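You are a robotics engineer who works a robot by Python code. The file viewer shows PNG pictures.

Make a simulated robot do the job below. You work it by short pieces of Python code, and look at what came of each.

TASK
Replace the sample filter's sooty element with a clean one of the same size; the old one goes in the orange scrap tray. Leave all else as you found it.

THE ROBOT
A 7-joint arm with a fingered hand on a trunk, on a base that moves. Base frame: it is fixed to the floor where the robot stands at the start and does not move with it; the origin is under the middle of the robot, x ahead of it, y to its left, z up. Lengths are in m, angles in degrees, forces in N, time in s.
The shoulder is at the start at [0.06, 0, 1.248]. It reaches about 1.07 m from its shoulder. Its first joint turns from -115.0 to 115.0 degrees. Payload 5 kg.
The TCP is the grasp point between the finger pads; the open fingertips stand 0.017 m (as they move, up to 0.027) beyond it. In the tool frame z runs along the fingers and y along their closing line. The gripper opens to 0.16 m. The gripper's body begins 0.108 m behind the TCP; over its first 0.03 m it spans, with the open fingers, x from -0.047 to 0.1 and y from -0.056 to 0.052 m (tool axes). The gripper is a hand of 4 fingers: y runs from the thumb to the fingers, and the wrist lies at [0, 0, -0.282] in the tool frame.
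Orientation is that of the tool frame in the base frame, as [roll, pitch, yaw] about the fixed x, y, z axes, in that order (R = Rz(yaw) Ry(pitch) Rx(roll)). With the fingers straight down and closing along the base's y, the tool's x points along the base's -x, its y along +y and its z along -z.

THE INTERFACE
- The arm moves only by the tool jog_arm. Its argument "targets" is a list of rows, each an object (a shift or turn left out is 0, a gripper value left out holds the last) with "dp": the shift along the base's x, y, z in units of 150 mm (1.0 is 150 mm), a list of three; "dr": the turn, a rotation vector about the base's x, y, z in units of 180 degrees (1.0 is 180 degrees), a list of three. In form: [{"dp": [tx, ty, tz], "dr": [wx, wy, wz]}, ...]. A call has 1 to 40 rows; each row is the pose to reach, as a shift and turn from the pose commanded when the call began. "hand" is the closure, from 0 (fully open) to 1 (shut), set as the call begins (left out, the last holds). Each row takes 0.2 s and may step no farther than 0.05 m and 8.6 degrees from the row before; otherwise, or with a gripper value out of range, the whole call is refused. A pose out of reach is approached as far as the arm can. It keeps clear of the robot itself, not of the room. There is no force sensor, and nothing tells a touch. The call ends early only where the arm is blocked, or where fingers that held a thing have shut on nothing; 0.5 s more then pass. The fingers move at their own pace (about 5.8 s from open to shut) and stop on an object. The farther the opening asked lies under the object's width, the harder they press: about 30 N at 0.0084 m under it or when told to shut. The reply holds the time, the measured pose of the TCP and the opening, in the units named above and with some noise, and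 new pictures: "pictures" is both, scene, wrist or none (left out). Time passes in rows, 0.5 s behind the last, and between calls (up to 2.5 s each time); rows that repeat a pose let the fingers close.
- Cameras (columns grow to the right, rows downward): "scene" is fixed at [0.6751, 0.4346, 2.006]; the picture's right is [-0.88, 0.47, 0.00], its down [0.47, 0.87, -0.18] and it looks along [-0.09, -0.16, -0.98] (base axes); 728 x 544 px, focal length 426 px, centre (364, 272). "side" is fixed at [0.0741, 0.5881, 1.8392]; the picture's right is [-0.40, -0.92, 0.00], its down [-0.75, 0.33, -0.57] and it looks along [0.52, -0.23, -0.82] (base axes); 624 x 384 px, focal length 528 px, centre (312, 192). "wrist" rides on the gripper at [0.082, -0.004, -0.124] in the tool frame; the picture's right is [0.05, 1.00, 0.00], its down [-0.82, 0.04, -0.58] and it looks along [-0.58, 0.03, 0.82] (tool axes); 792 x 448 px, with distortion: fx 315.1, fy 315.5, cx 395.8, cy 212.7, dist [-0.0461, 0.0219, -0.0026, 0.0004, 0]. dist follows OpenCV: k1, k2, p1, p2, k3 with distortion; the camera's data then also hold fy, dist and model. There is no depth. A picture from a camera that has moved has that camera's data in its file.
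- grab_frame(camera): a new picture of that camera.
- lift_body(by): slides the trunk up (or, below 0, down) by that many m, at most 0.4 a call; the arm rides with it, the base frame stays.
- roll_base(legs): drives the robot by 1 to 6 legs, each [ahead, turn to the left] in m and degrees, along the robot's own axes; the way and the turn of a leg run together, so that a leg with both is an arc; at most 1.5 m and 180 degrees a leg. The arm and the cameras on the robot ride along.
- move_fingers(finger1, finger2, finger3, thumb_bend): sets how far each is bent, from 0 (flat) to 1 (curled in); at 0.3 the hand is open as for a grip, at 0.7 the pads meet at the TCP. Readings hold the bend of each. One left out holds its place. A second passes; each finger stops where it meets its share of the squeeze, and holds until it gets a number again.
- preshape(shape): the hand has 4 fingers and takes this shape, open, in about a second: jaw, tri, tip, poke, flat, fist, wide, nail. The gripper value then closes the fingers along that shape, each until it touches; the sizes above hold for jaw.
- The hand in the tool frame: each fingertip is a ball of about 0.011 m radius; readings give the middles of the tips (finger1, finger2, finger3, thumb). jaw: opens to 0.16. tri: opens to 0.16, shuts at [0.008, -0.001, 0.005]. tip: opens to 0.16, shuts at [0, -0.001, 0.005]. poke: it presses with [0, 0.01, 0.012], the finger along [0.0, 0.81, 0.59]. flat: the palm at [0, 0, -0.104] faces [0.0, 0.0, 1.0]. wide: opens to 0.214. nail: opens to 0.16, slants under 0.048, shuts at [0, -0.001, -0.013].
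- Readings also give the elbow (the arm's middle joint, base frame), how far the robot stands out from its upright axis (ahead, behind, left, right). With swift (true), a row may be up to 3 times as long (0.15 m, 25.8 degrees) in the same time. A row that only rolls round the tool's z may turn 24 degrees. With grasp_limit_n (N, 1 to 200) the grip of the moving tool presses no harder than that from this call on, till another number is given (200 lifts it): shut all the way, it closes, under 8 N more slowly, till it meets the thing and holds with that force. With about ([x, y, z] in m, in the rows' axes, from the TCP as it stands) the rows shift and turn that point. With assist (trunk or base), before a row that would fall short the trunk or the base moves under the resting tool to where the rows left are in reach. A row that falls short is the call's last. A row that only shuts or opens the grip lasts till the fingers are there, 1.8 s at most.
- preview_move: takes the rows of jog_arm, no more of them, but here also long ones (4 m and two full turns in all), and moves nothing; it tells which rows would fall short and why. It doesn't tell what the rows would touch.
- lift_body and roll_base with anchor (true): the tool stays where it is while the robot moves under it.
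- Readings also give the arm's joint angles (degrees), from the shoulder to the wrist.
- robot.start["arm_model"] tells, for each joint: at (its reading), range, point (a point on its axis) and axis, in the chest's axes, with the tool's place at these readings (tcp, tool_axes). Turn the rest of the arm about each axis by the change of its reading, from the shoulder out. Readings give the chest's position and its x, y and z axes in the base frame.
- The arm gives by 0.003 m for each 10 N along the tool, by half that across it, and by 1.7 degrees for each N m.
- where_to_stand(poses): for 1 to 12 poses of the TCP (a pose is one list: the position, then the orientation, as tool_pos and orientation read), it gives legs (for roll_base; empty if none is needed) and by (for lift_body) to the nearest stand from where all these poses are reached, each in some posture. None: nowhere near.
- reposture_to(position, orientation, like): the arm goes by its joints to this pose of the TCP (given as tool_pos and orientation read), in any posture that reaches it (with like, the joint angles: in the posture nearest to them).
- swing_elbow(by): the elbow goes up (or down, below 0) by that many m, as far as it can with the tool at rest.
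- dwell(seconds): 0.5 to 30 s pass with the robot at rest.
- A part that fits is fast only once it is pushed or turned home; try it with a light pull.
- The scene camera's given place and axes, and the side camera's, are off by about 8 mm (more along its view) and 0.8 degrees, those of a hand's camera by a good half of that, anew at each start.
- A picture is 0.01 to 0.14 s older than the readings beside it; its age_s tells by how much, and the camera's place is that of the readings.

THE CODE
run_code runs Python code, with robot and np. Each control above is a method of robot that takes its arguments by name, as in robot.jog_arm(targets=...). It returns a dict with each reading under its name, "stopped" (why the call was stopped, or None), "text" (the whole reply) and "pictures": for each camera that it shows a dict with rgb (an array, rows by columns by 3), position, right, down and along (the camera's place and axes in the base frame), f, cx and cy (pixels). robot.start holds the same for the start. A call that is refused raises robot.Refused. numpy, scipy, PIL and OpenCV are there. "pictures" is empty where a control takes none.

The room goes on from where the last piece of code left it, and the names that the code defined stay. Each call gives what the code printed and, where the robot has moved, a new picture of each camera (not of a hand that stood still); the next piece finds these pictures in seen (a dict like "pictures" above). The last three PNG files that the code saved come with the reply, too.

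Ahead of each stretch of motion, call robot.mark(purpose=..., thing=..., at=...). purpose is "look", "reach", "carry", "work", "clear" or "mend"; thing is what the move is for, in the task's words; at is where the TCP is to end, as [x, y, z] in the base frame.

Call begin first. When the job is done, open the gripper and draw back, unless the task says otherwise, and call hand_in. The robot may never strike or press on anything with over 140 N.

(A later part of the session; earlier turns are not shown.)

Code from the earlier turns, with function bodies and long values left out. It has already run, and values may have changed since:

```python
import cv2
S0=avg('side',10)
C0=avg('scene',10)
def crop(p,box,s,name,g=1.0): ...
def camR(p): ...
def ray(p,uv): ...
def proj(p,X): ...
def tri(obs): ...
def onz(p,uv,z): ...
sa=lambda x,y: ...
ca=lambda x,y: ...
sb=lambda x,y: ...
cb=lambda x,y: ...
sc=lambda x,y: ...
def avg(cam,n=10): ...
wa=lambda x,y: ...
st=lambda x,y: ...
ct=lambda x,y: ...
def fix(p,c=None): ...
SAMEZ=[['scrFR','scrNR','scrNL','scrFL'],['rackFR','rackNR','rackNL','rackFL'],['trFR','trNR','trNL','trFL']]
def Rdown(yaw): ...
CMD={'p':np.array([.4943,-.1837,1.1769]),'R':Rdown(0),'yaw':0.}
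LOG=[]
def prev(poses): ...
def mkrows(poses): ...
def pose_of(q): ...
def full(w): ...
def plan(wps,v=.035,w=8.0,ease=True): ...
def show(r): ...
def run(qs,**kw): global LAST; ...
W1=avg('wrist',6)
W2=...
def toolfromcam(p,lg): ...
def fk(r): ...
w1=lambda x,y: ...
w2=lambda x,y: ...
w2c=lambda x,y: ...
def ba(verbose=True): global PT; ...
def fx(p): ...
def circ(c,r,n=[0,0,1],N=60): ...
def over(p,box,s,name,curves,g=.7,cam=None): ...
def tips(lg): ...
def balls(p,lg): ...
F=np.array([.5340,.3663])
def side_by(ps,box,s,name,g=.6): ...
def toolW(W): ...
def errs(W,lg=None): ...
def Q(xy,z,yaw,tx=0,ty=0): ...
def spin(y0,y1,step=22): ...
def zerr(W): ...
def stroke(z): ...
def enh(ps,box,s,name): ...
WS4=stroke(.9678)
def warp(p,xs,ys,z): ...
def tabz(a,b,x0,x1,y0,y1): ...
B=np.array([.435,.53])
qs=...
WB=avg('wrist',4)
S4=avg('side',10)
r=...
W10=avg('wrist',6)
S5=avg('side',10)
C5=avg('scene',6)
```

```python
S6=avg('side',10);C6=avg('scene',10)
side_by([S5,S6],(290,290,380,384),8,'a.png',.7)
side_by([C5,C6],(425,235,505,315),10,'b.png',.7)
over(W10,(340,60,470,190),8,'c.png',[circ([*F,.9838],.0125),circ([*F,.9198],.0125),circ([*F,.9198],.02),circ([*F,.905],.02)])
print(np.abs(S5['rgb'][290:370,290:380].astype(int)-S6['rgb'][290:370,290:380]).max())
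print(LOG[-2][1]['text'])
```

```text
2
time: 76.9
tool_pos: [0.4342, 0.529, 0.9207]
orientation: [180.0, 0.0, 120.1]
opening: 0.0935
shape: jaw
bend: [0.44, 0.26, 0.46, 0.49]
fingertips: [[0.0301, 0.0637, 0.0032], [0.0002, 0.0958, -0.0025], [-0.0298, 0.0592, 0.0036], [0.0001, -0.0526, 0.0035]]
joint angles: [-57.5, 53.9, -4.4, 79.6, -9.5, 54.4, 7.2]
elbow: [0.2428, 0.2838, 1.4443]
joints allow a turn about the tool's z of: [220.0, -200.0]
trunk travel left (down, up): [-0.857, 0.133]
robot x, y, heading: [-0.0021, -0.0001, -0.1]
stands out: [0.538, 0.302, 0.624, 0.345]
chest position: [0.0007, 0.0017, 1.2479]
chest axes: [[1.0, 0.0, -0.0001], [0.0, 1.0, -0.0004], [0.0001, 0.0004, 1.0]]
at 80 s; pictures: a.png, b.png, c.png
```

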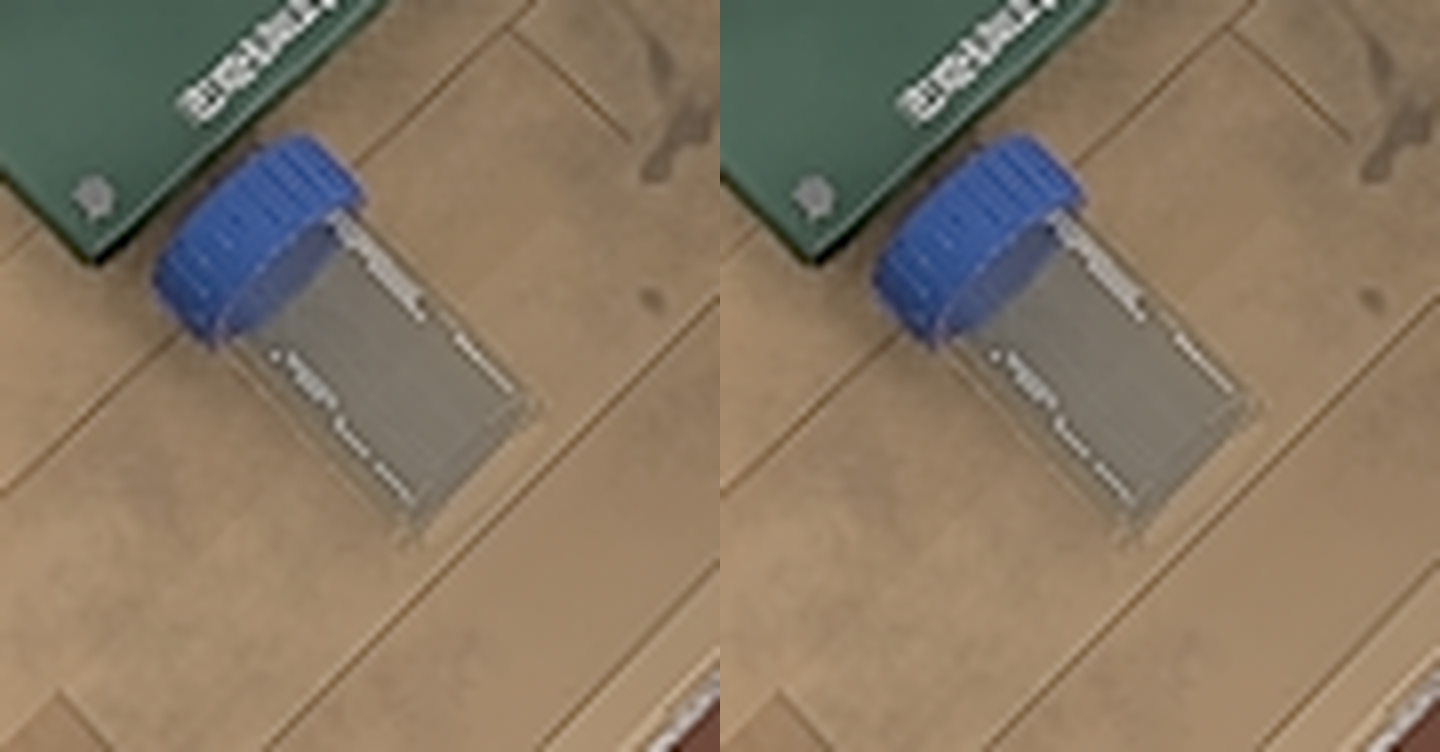

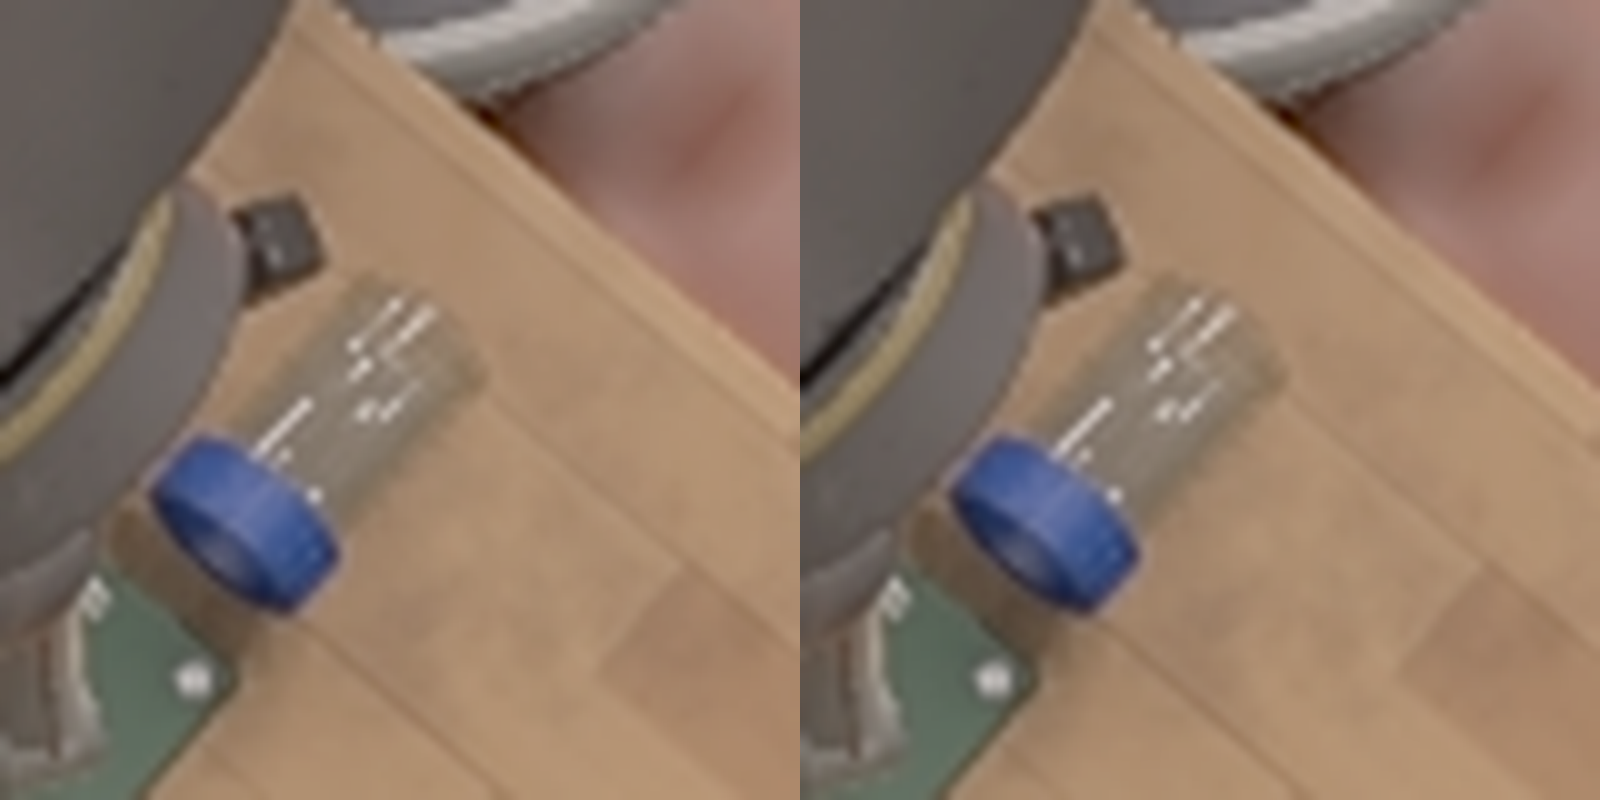

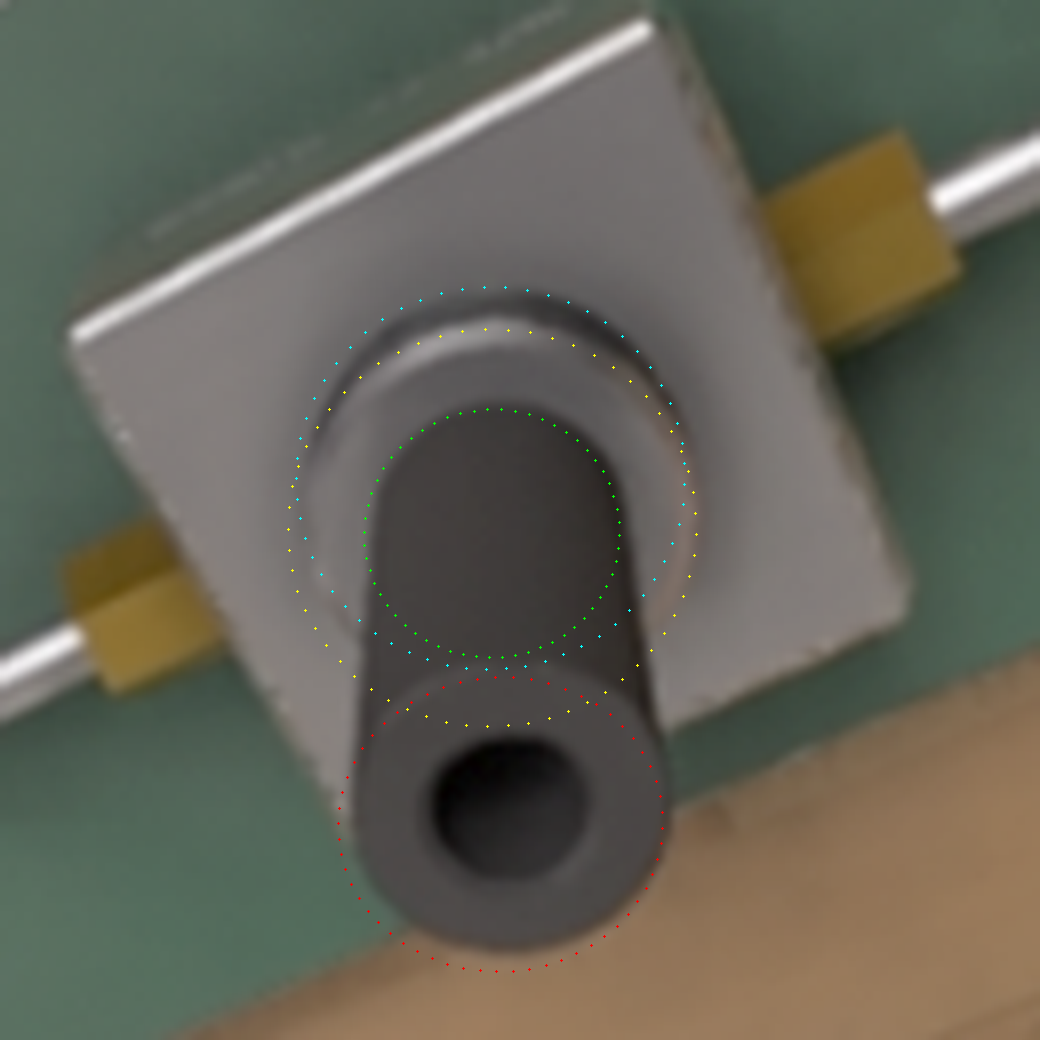

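```python
robot.mark(purpose='reach',thing='sooty element',at=[*F,.973])
r=run(plan([[*F,.973,0]],v=.016),hand=.68,grasp_limit_n=20)
W11=avg('wrist',6);errs(W11)
def fingers(**kw):
    r=robot.move_fingers(**kw);LOG.append((CMD['q'].copy(),{k:v for k,v in r.items() if k!='pictures'}));show(r);return r
r=fingers(finger2=.7,thumb_bend=.7)
W12=avg('wrist',6);errs(W12);print(r['text'])
side_by([W11,W12],(320,80,500,280),4,'a.png',.6)
```

```text
5 rows; cmd [0.534  0.3663 0.973  0.     0.     0.    ]
{'stopped': None, 'time': 81.3, 'tool_pos': [0.5342, 0.365, 0.9721], 'orientation': [-180.0, 0.0, -179.9], 'opening': 0.0497, 'bend': [0.58, 0.58, 0.58, 0.58], 'joint angles': [-31.7, 43.2, 8.2, 92.1, -21.8, 52.9, -60.9], 'chest position': [0.0008, 0.0017, 1.2479]}
tips [[0.0297, 0.0352, 0.0063], [0.0008, 0.0348, 0.0058], [-0.0303, 0.035, 0.0063], [-0.0003, -0.0362, 0.0038]]
err mm [ 0.2 -1.3 -0.9] deg [-0.  -0.   0.1]
cam [-1.6 -1.3  0.1] [-0.    0.18  0.18] fk [-0.1  0.4 -0.6] [-0.05  0.12  0.16] read [ 0.2 -1.3 -0.9]
{'stopped': None, 'time': 82.6, 'tool_pos': [0.5324, 0.3621, 0.9748], 'orientation': [-179.9, 0.0, 180.0], 'opening': 0.046, 'bend': [0.57, 0.61, 0.57, 0.7], 'joint angles': [-31.6, 43.0, 8.1, 92.4, -21.8, 52.9, -60.9], 'chest position': [-0.001, -0.0003, 1.2487]}
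tips [[0.0297, 0.0363, 0.0059], [0.0003, 0.0258, 0.009], [-0.0297, 0.0365, 0.0064], [0.0, -0.0168, 0.006]]
cam [-0.5 -3.9  0.8] [-0.16  0.08  0.04] fk [-1.9 -4.4  1.1] [-0.14  0.13 -0.01] read [-1.6 -4.2  1.8]
time: 82.6
tool_pos: [0.5324, 0.3621, 0.9748]
orientation: [-179.9, 0.0, 180.0]
opening: 0.046
shape: fingers
bend: [0.57, 0.61, 0.57, 0.7]
fingertips: [[0.0297, 0.0363, 0.0059], [0.0003, 0.0258, 0.009], [-0.0297, 0.0365, 0.0064], [0.0, -0.0168, 0.006]]
joint angles: [-31.6, 43.0, 8.1, 92.4, -21.8, 52.9, -60.9]
elbow: [0.303, 0.1576, 1.5046]
trunk travel left (down, up): [-0.857, 0.133]
robot x, y, heading: [-0.0021, -0.0001, -0.1]
stands out: [0.597, 0.302, 0.443, 0.345]
chest position: [-0.001, -0.0003, 1.2487]
chest axes: [[1.0, -0.0005, 0.0001], [0.0004, 1.0, 0.0006], [-0.0001, -0.0006, 1.0]]
at 83 s; pictures: scene, wrist, side, a.png
```

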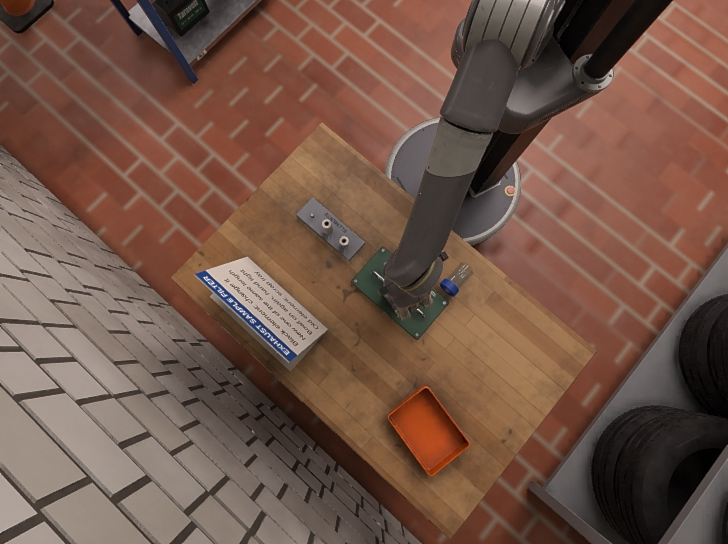

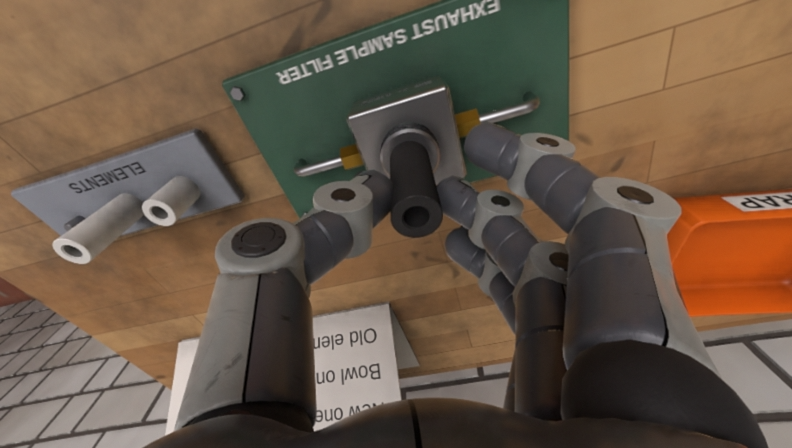

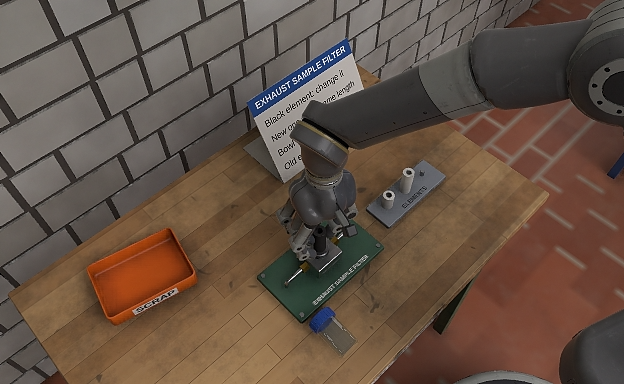

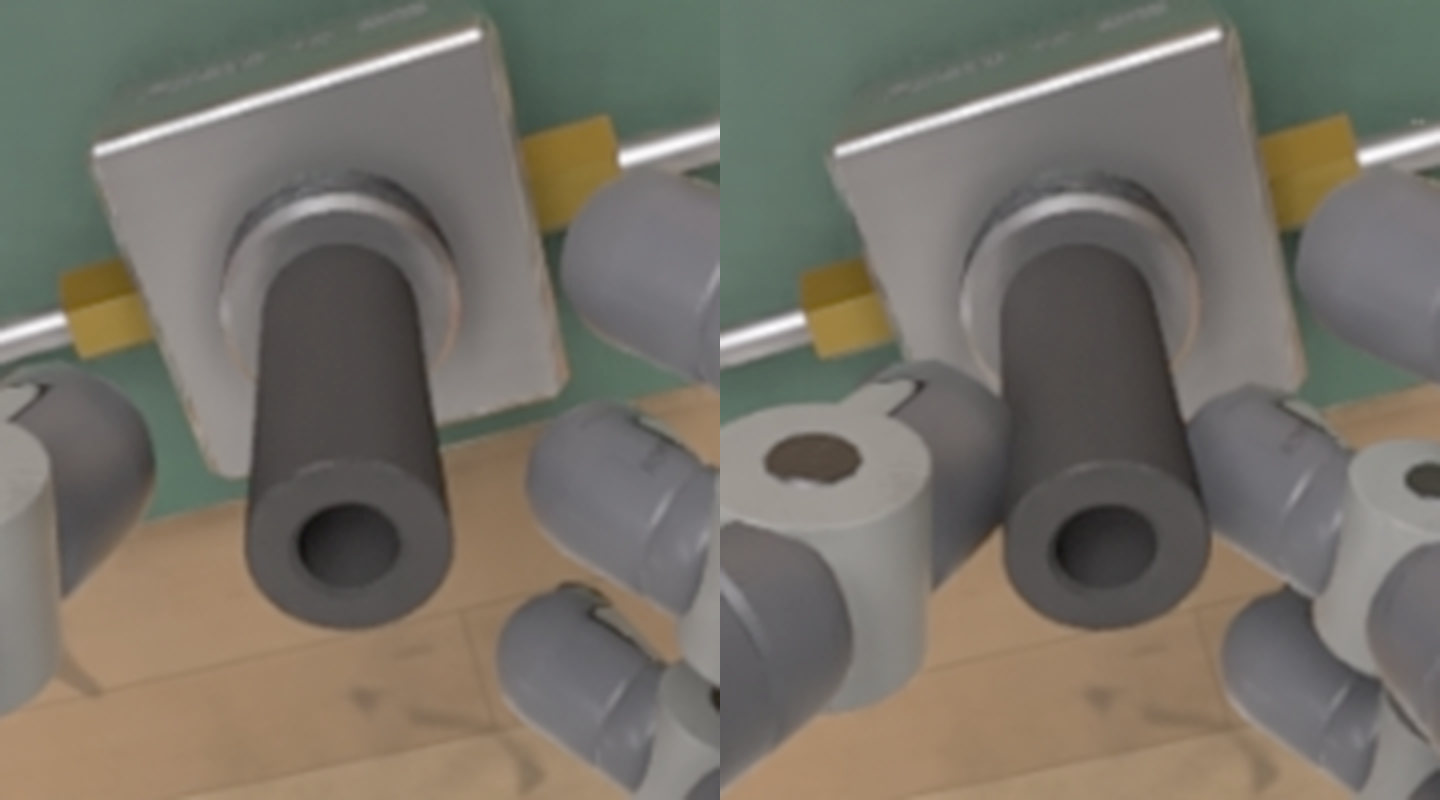

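```python
G=F+[0,-.0052]
robot.mark(purpose='work',thing='sooty element',at=[*G,1.02])
r=run([Q(G,z,0) for z in (.975,.979,.985,.993,1.003,1.013,1.02)])
W13=avg('wrist',6);errs(W13);S7=avg('side',8)
side_by([W12,W13],(320,60,500,280),4,'a.png',.6);crop(S7,(275,185,365,290),9,'b.png',.7)
```

```text
7 rows; cmd [0.534  0.3611 1.02   0.     0.     0.    ]
{'stopped': None, 'time': 85.2, 'tool_pos': [0.5355, 0.3615, 1.0195], 'orientation': [-180.0, 0.0, -179.9], 'opening': 0.0398, 'bend': [0.57, 0.58, 0.57, 0.7], 'joint angles': [-32.1, 38.6, 7.2, 92.1, -21.4, 58.2, -64.2], 'chest position': [-0.0002, 0.0002, 1.2485]}
tips [[0.0297, 0.0363, 0.0059], [0.0001, 0.0312, 0.0116], [-0.0297, 0.0365, 0.0064], [-0.0001, -0.0095, 0.0021]]
err mm [ 1.5  0.4 -0.5] deg [-0.  -0.   0.1]
cam [-0.7  0.3 -0.9] [0.01 0.1  0.22] fk [-1.1  0.   0.1] [-0.09  0.13  0.18] read [ 1.5  0.4 -0.5]
at 85 s; pictures: scene, wrist, side, a.png, b.png
```

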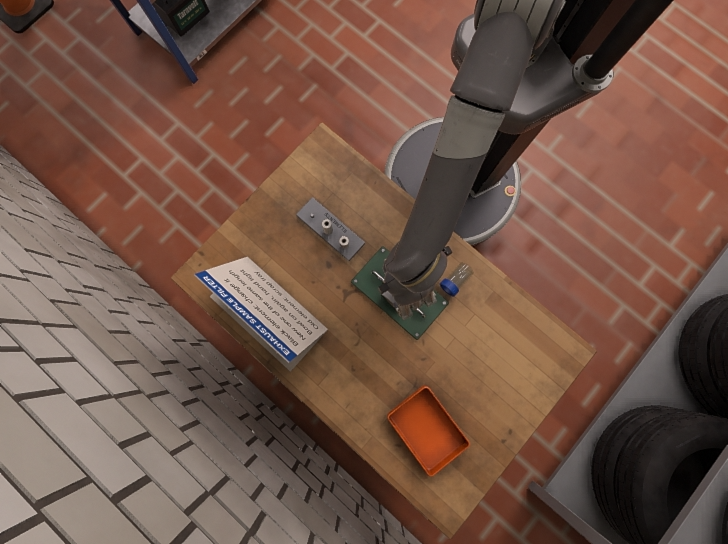

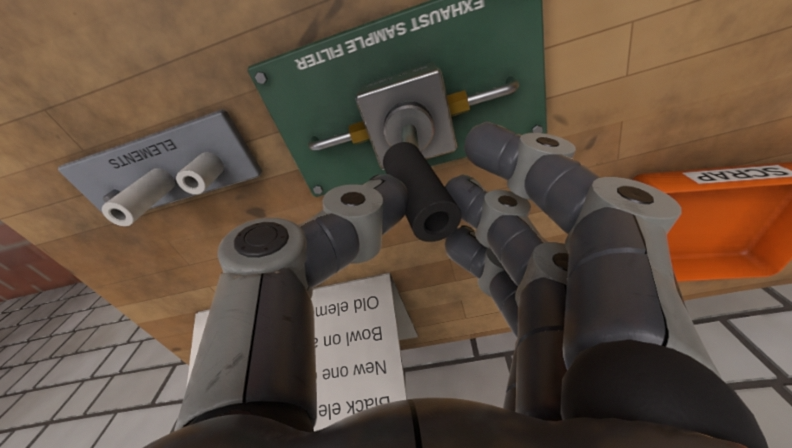

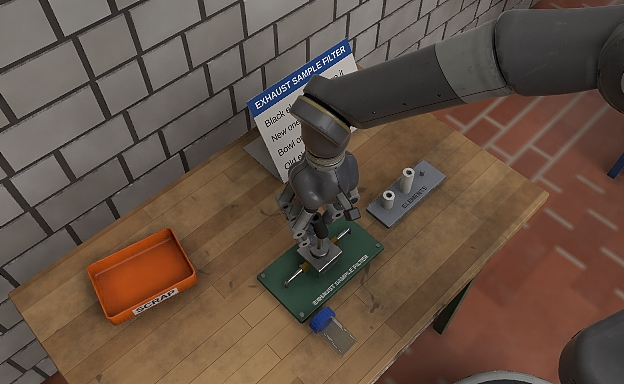

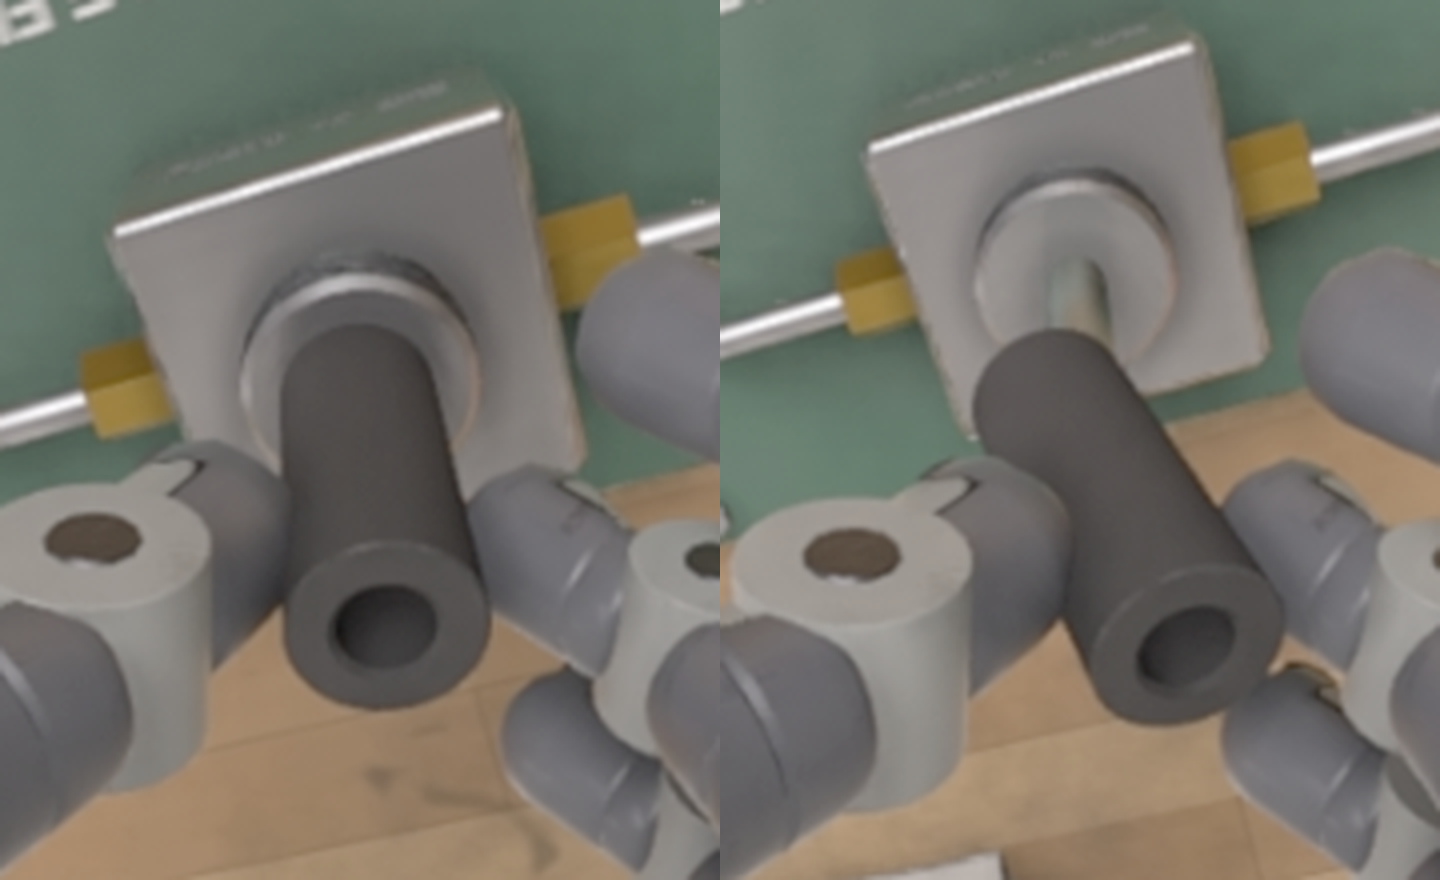

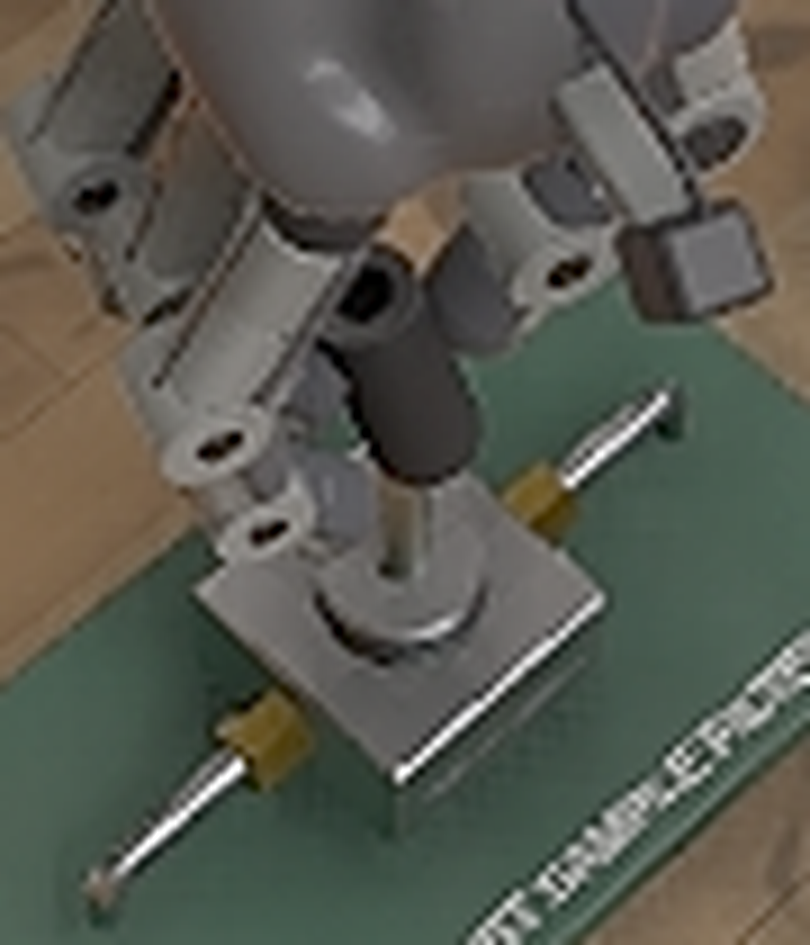

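```python
def tilt(deg,az): return [deg*np.sin(np.radians(az)),-deg*np.cos(np.radians(az))]
TR=np.array([.63,.68])
qs=plan([[.545,.385,1.035,-2,*tilt(2,60)],[.60,.58,1.0,-22,*tilt(23,60)],[.626,.672,.96,-30,*tilt(30,60)],[*TR,.922,-30,*tilt(30,60)]],v=.028)+[Q(TR,.9155,-30,*tilt(30,60))]
r=prev([pose_of(q) for q in qs])
if 'every row' in r['text']:
    robot.mark(purpose='carry',thing='sooty element',at=[*TR,.9155])
    r=run(qs)
    W14=avg('wrist',4);errs(W14);S8=avg('side',4)
    crop(W14,(220,20,600,300),3,'a.png',.7);crop(S8,(60,170,260,350),5,'b.png',.7)
```

```text
every row is in reach
fingertips at the last pose, as now bent (base frame): [[0.621, 0.725, 0.928], [0.647, 0.709, 0.922], [0.673, 0.695, 0.928], [0.627, 0.674, 0.909]]
16 rows; cmd [  0.63     0.68     0.9155 -30.      25.9808 -15.    ]
{'stopped': None, 'time': 88.8, 'tool_pos': [0.6305, 0.68, 0.9148], 'orientation': [150.0, 0.0, 150.1], 'opening': 0.0384, 'bend': [0.57, 0.57, 0.57, 0.7], 'joint angles': [-46.0, 75.1, 5.7, 43.3, -7.2, 37.8, -25.5], 'chest position': [-0.0001, 0.0001, 1.2485]}
tips [[0.0297, 0.0363, 0.0059], [0.0002, 0.0339, 0.0112], [-0.0297, 0.0365, 0.0064], [-0.001, -0.0074, 0.0032]]
err mm [ 0.5  0.  -0.7] deg [-0.   0.   0.1]
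cam [ 0.7  0.3 -0.5] [-0.09 -0.08  0.17] fk [-0.1 -1.1 -1. ] [-0.16 -0.    0.04] read [ 0.5  0.  -0.7]
at 89 s; pictures: scene, wrist, side, a.png, b.png
```

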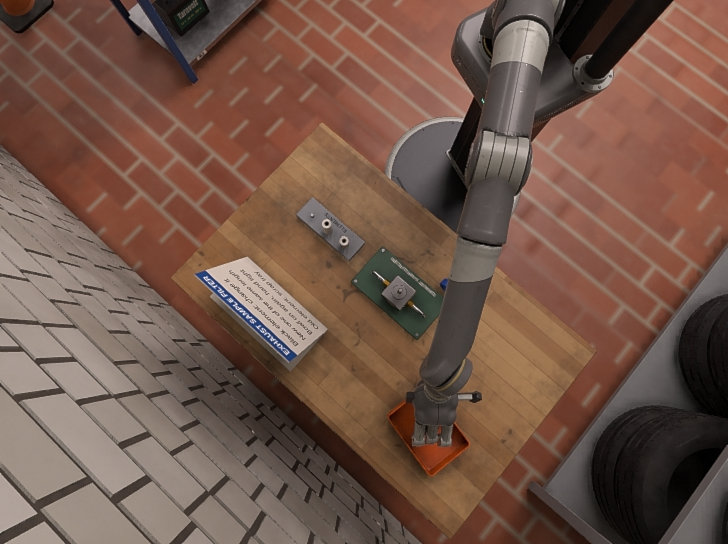

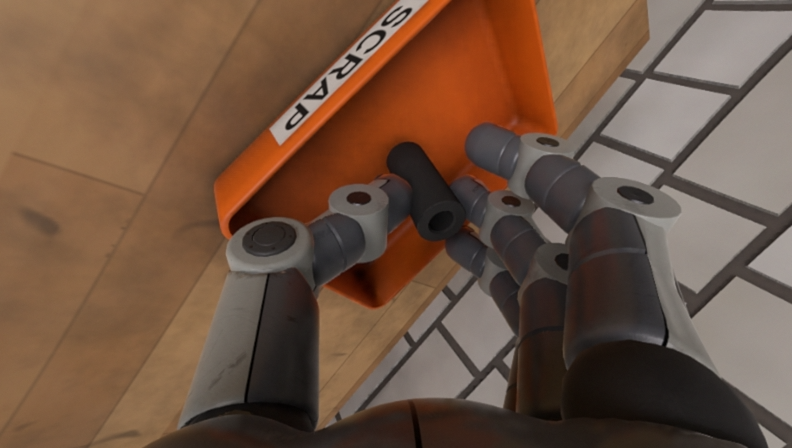

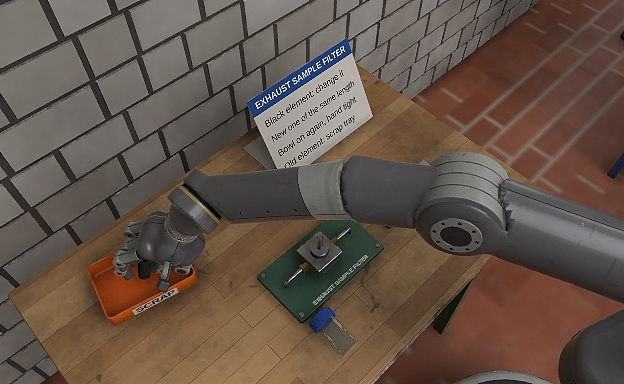

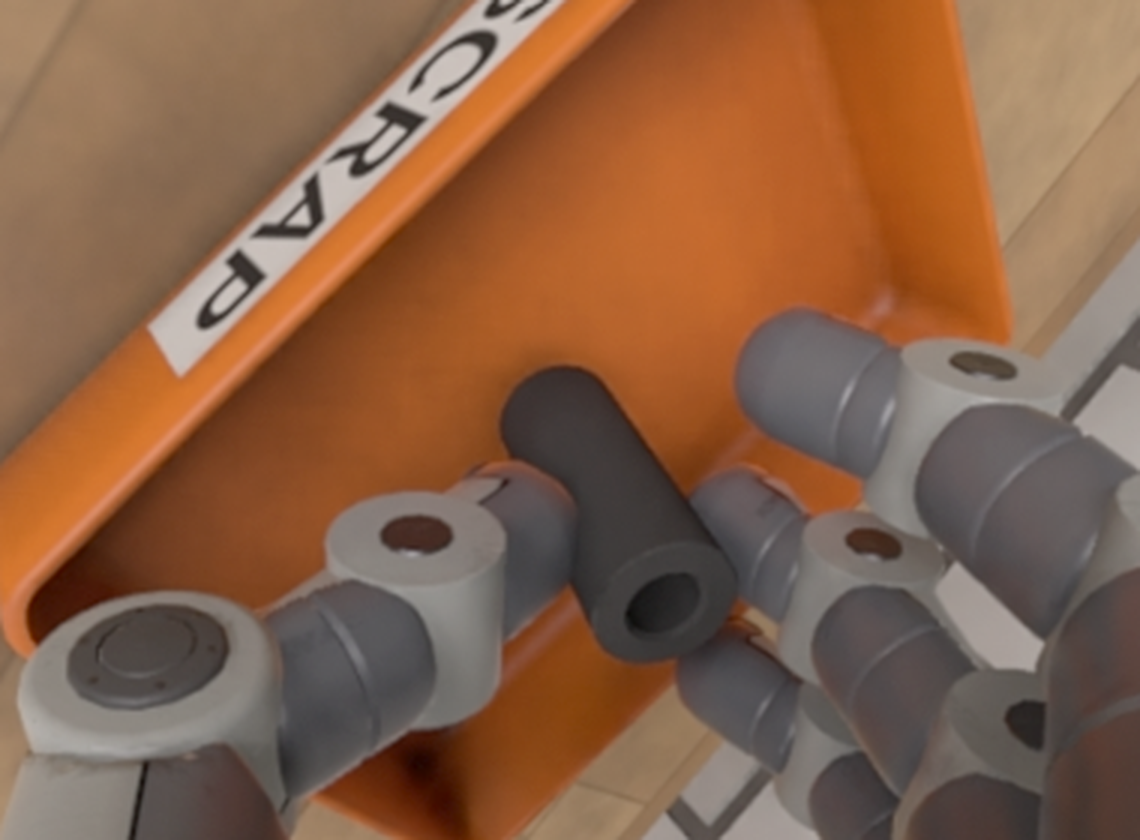

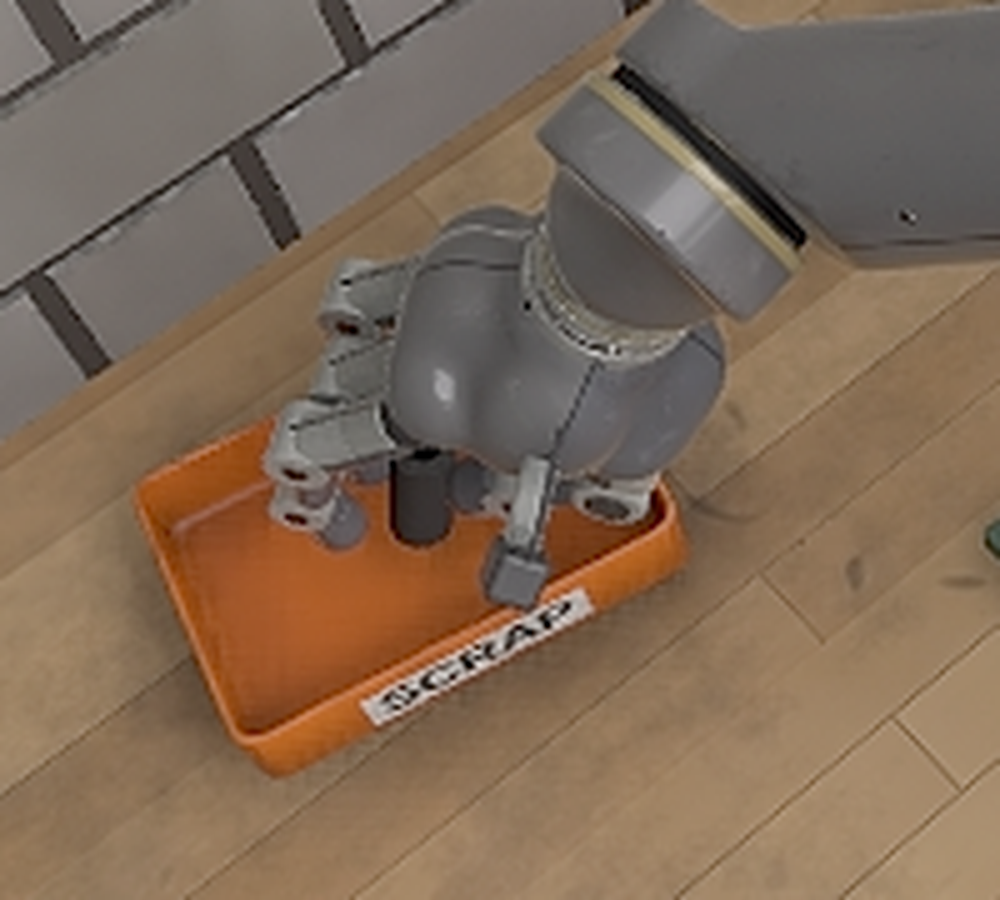

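```python
robot.mark(purpose='clear',thing='sooty element',at=[.615,.65,.99])
r=fingers(finger2=.52,thumb_bend=.6)
W15=avg('wrist',2)
r=run(plan([[.625,.671,.955,-30,*tilt(30,60)],[.613,.645,.99,-32,*tilt(26,60)]],v=.025))
crop(W15,(220,20,600,300),3,'a.png',.7)
S9=avg('side',10);C9=avg('scene',8)
crop(S9,(290,220,350,285),14,'b.png',.7)
```

```text
{'stopped': None, 'time': 90.1, 'tool_pos': [0.6302, 0.6801, 0.9149], 'orientation': [150.0, 0.0, 150.1], 'opening': 0.0599, 'bend': [0.57, 0.5, 0.57, 0.6], 'joint angles': [-46.0, 75.0, 5.8, 43.4, -7.2, 37.7, -25.5], 'chest position': [-0.0002, 0.0002, 1.2485]}
tips [[0.0297, 0.0363, 0.0059], [0.0006, 0.049, 0.0084], [-0.0297, 0.0365, 0.0064], [0.0006, -0.0315, 0.0046]]
5 rows; cmd [  0.613    0.645    0.99   -32.      22.5167 -13.    ]
{'stopped': None, 'time': 91.9, 'tool_pos': [0.6128, 0.6437, 0.9908], 'orientation': [153.9, -1.1, 148.1], 'opening': 0.0601, 'bend': [0.57, 0.52, 0.57, 0.6], 'joint angles': [-45.4, 62.6, 4.6, 55.3, -7.9, 42.7, -24.4], 'chest position': [-0.0, -0.0001, 1.2485]}
tips [[0.0297, 0.0363, 0.0059], [0.0002, 0.047, 0.0063], [-0.0297, 0.0365, 0.0064], [0.0006, -0.0315, 0.0046]]
err mm [-0.2 -1.3  0.8] deg [ 0.21  0.13 -0.1 ]
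at 92 s; pictures: scene, wrist, side, a.png, b.png
```

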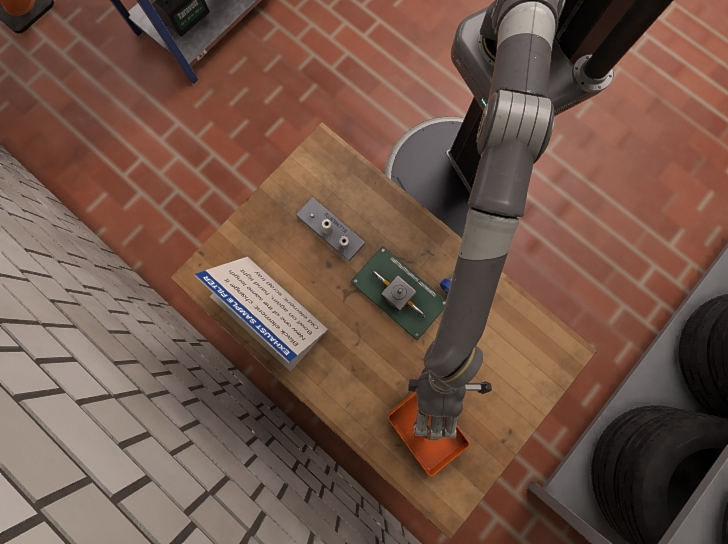

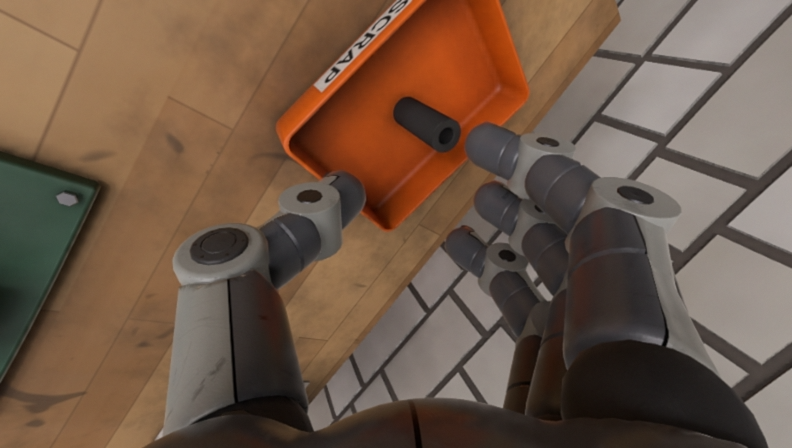

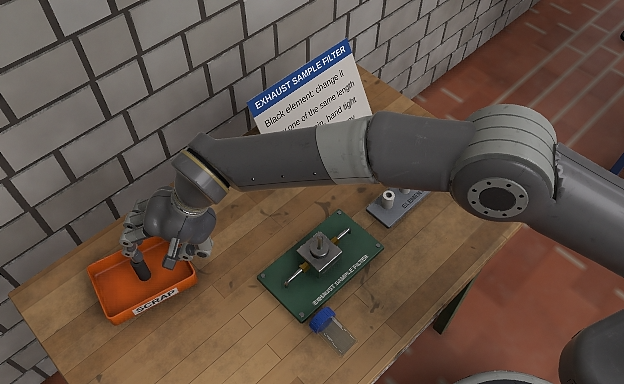

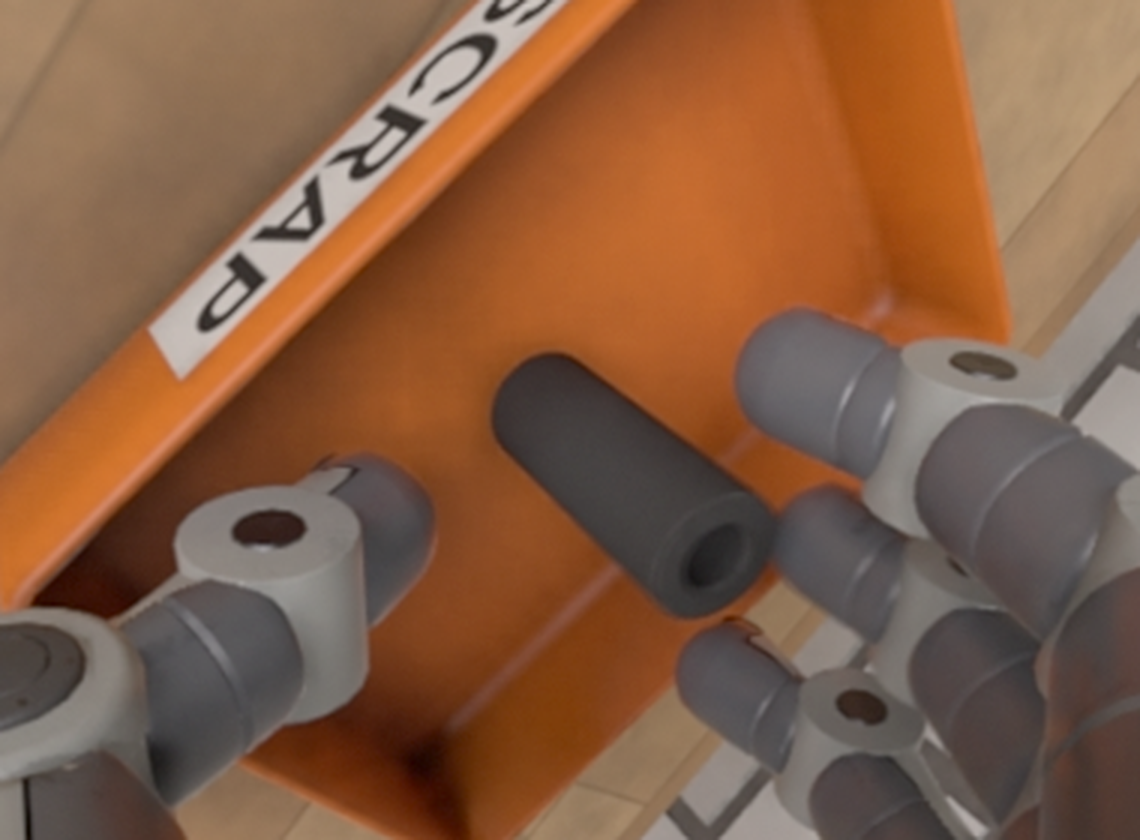

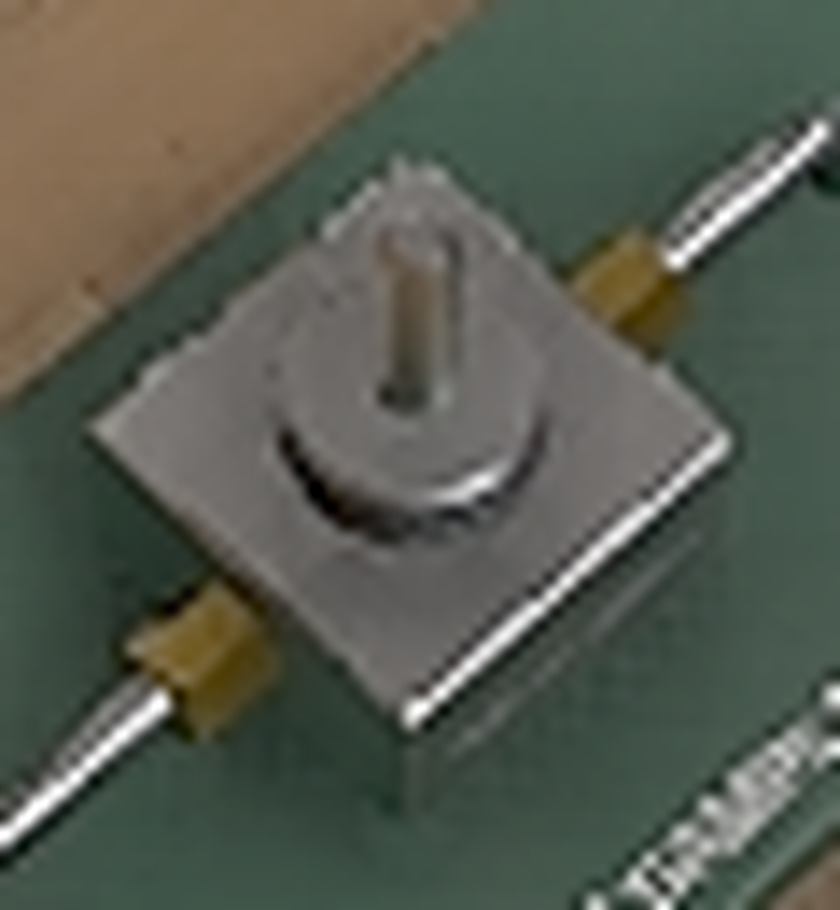

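```python
E=PT['long'][:2].copy()
robot.mark(purpose='reach',thing='clean element (long)',at=[*E,.925])
r=robot.preshape(shape='tip');show(r)
r=run(plan([[.60,.40,1.02,-52,*tilt(10,60)],[.611,.19,1.0,-66,*tilt(1,60)],[*E,.968,-70]],v=.04),hand=.68,grasp_limit_n=12)
W16=avg('wrist',6);errs(W16)
over(W16,(280,0,540,260),5,'a.png',[circ([*E,.936],.0125),circ([*E,.872],.0125),circ(PT['short'],.0125),[PT[k] for k in SAMEZ[1]]])
```

```text
{'stopped': None, 'time': 92.8, 'tool_pos': [0.6126, 0.6441, 0.9905], 'orientation': [153.8, -1.0, 148.0], 'opening': 0.1592, 'bend': [0.03, 0.3, 0.1, 0.31], 'joint angles': [-45.4, 62.7, 4.6, 55.2, -8.0, 42.8, -24.4], 'chest position': [-0.0002, 0.0001, 1.2485]}
tips [[0.0297, 0.1237, -0.0129], [0.0005, 0.0901, 0.0062], [-0.0289, 0.115, -0.0063], [0.0, -0.0904, 0.0049]]
15 rows; cmd [  0.6156   0.119    0.968  -70.      -0.      -0.    ]
{'stopped': None, 'time': 96.3, 'tool_pos': [0.6164, 0.1194, 0.968], 'orientation': [179.9, -0.3, 110.0], 'opening': 0.0524, 'bend': [0.01, 0.57, 0.02, 0.57], 'joint angles': [-19.0, 40.5, -9.1, 98.4, -3.6, 48.8, -27.6], 'chest position': [-0.0001, -0.0, 1.248]}
tips [[0.0313, 0.1254, -0.0143], [-0.0003, 0.0365, 0.0061], [-0.0303, 0.1233, -0.0133], [-0.0003, -0.0393, 0.0036]]
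err mm [0.8 0.4 0. ] deg [ 0.32  0.01 -0.  ]
cam [0.3 1.  0.3] [ 0.29  0.1  -0.05] fk [0.5 1.1 0.1] [0.19 0.14 0.02] read [0.8 0.4 0. ]
at 96 s; pictures: scene, wrist, side, a.png
```

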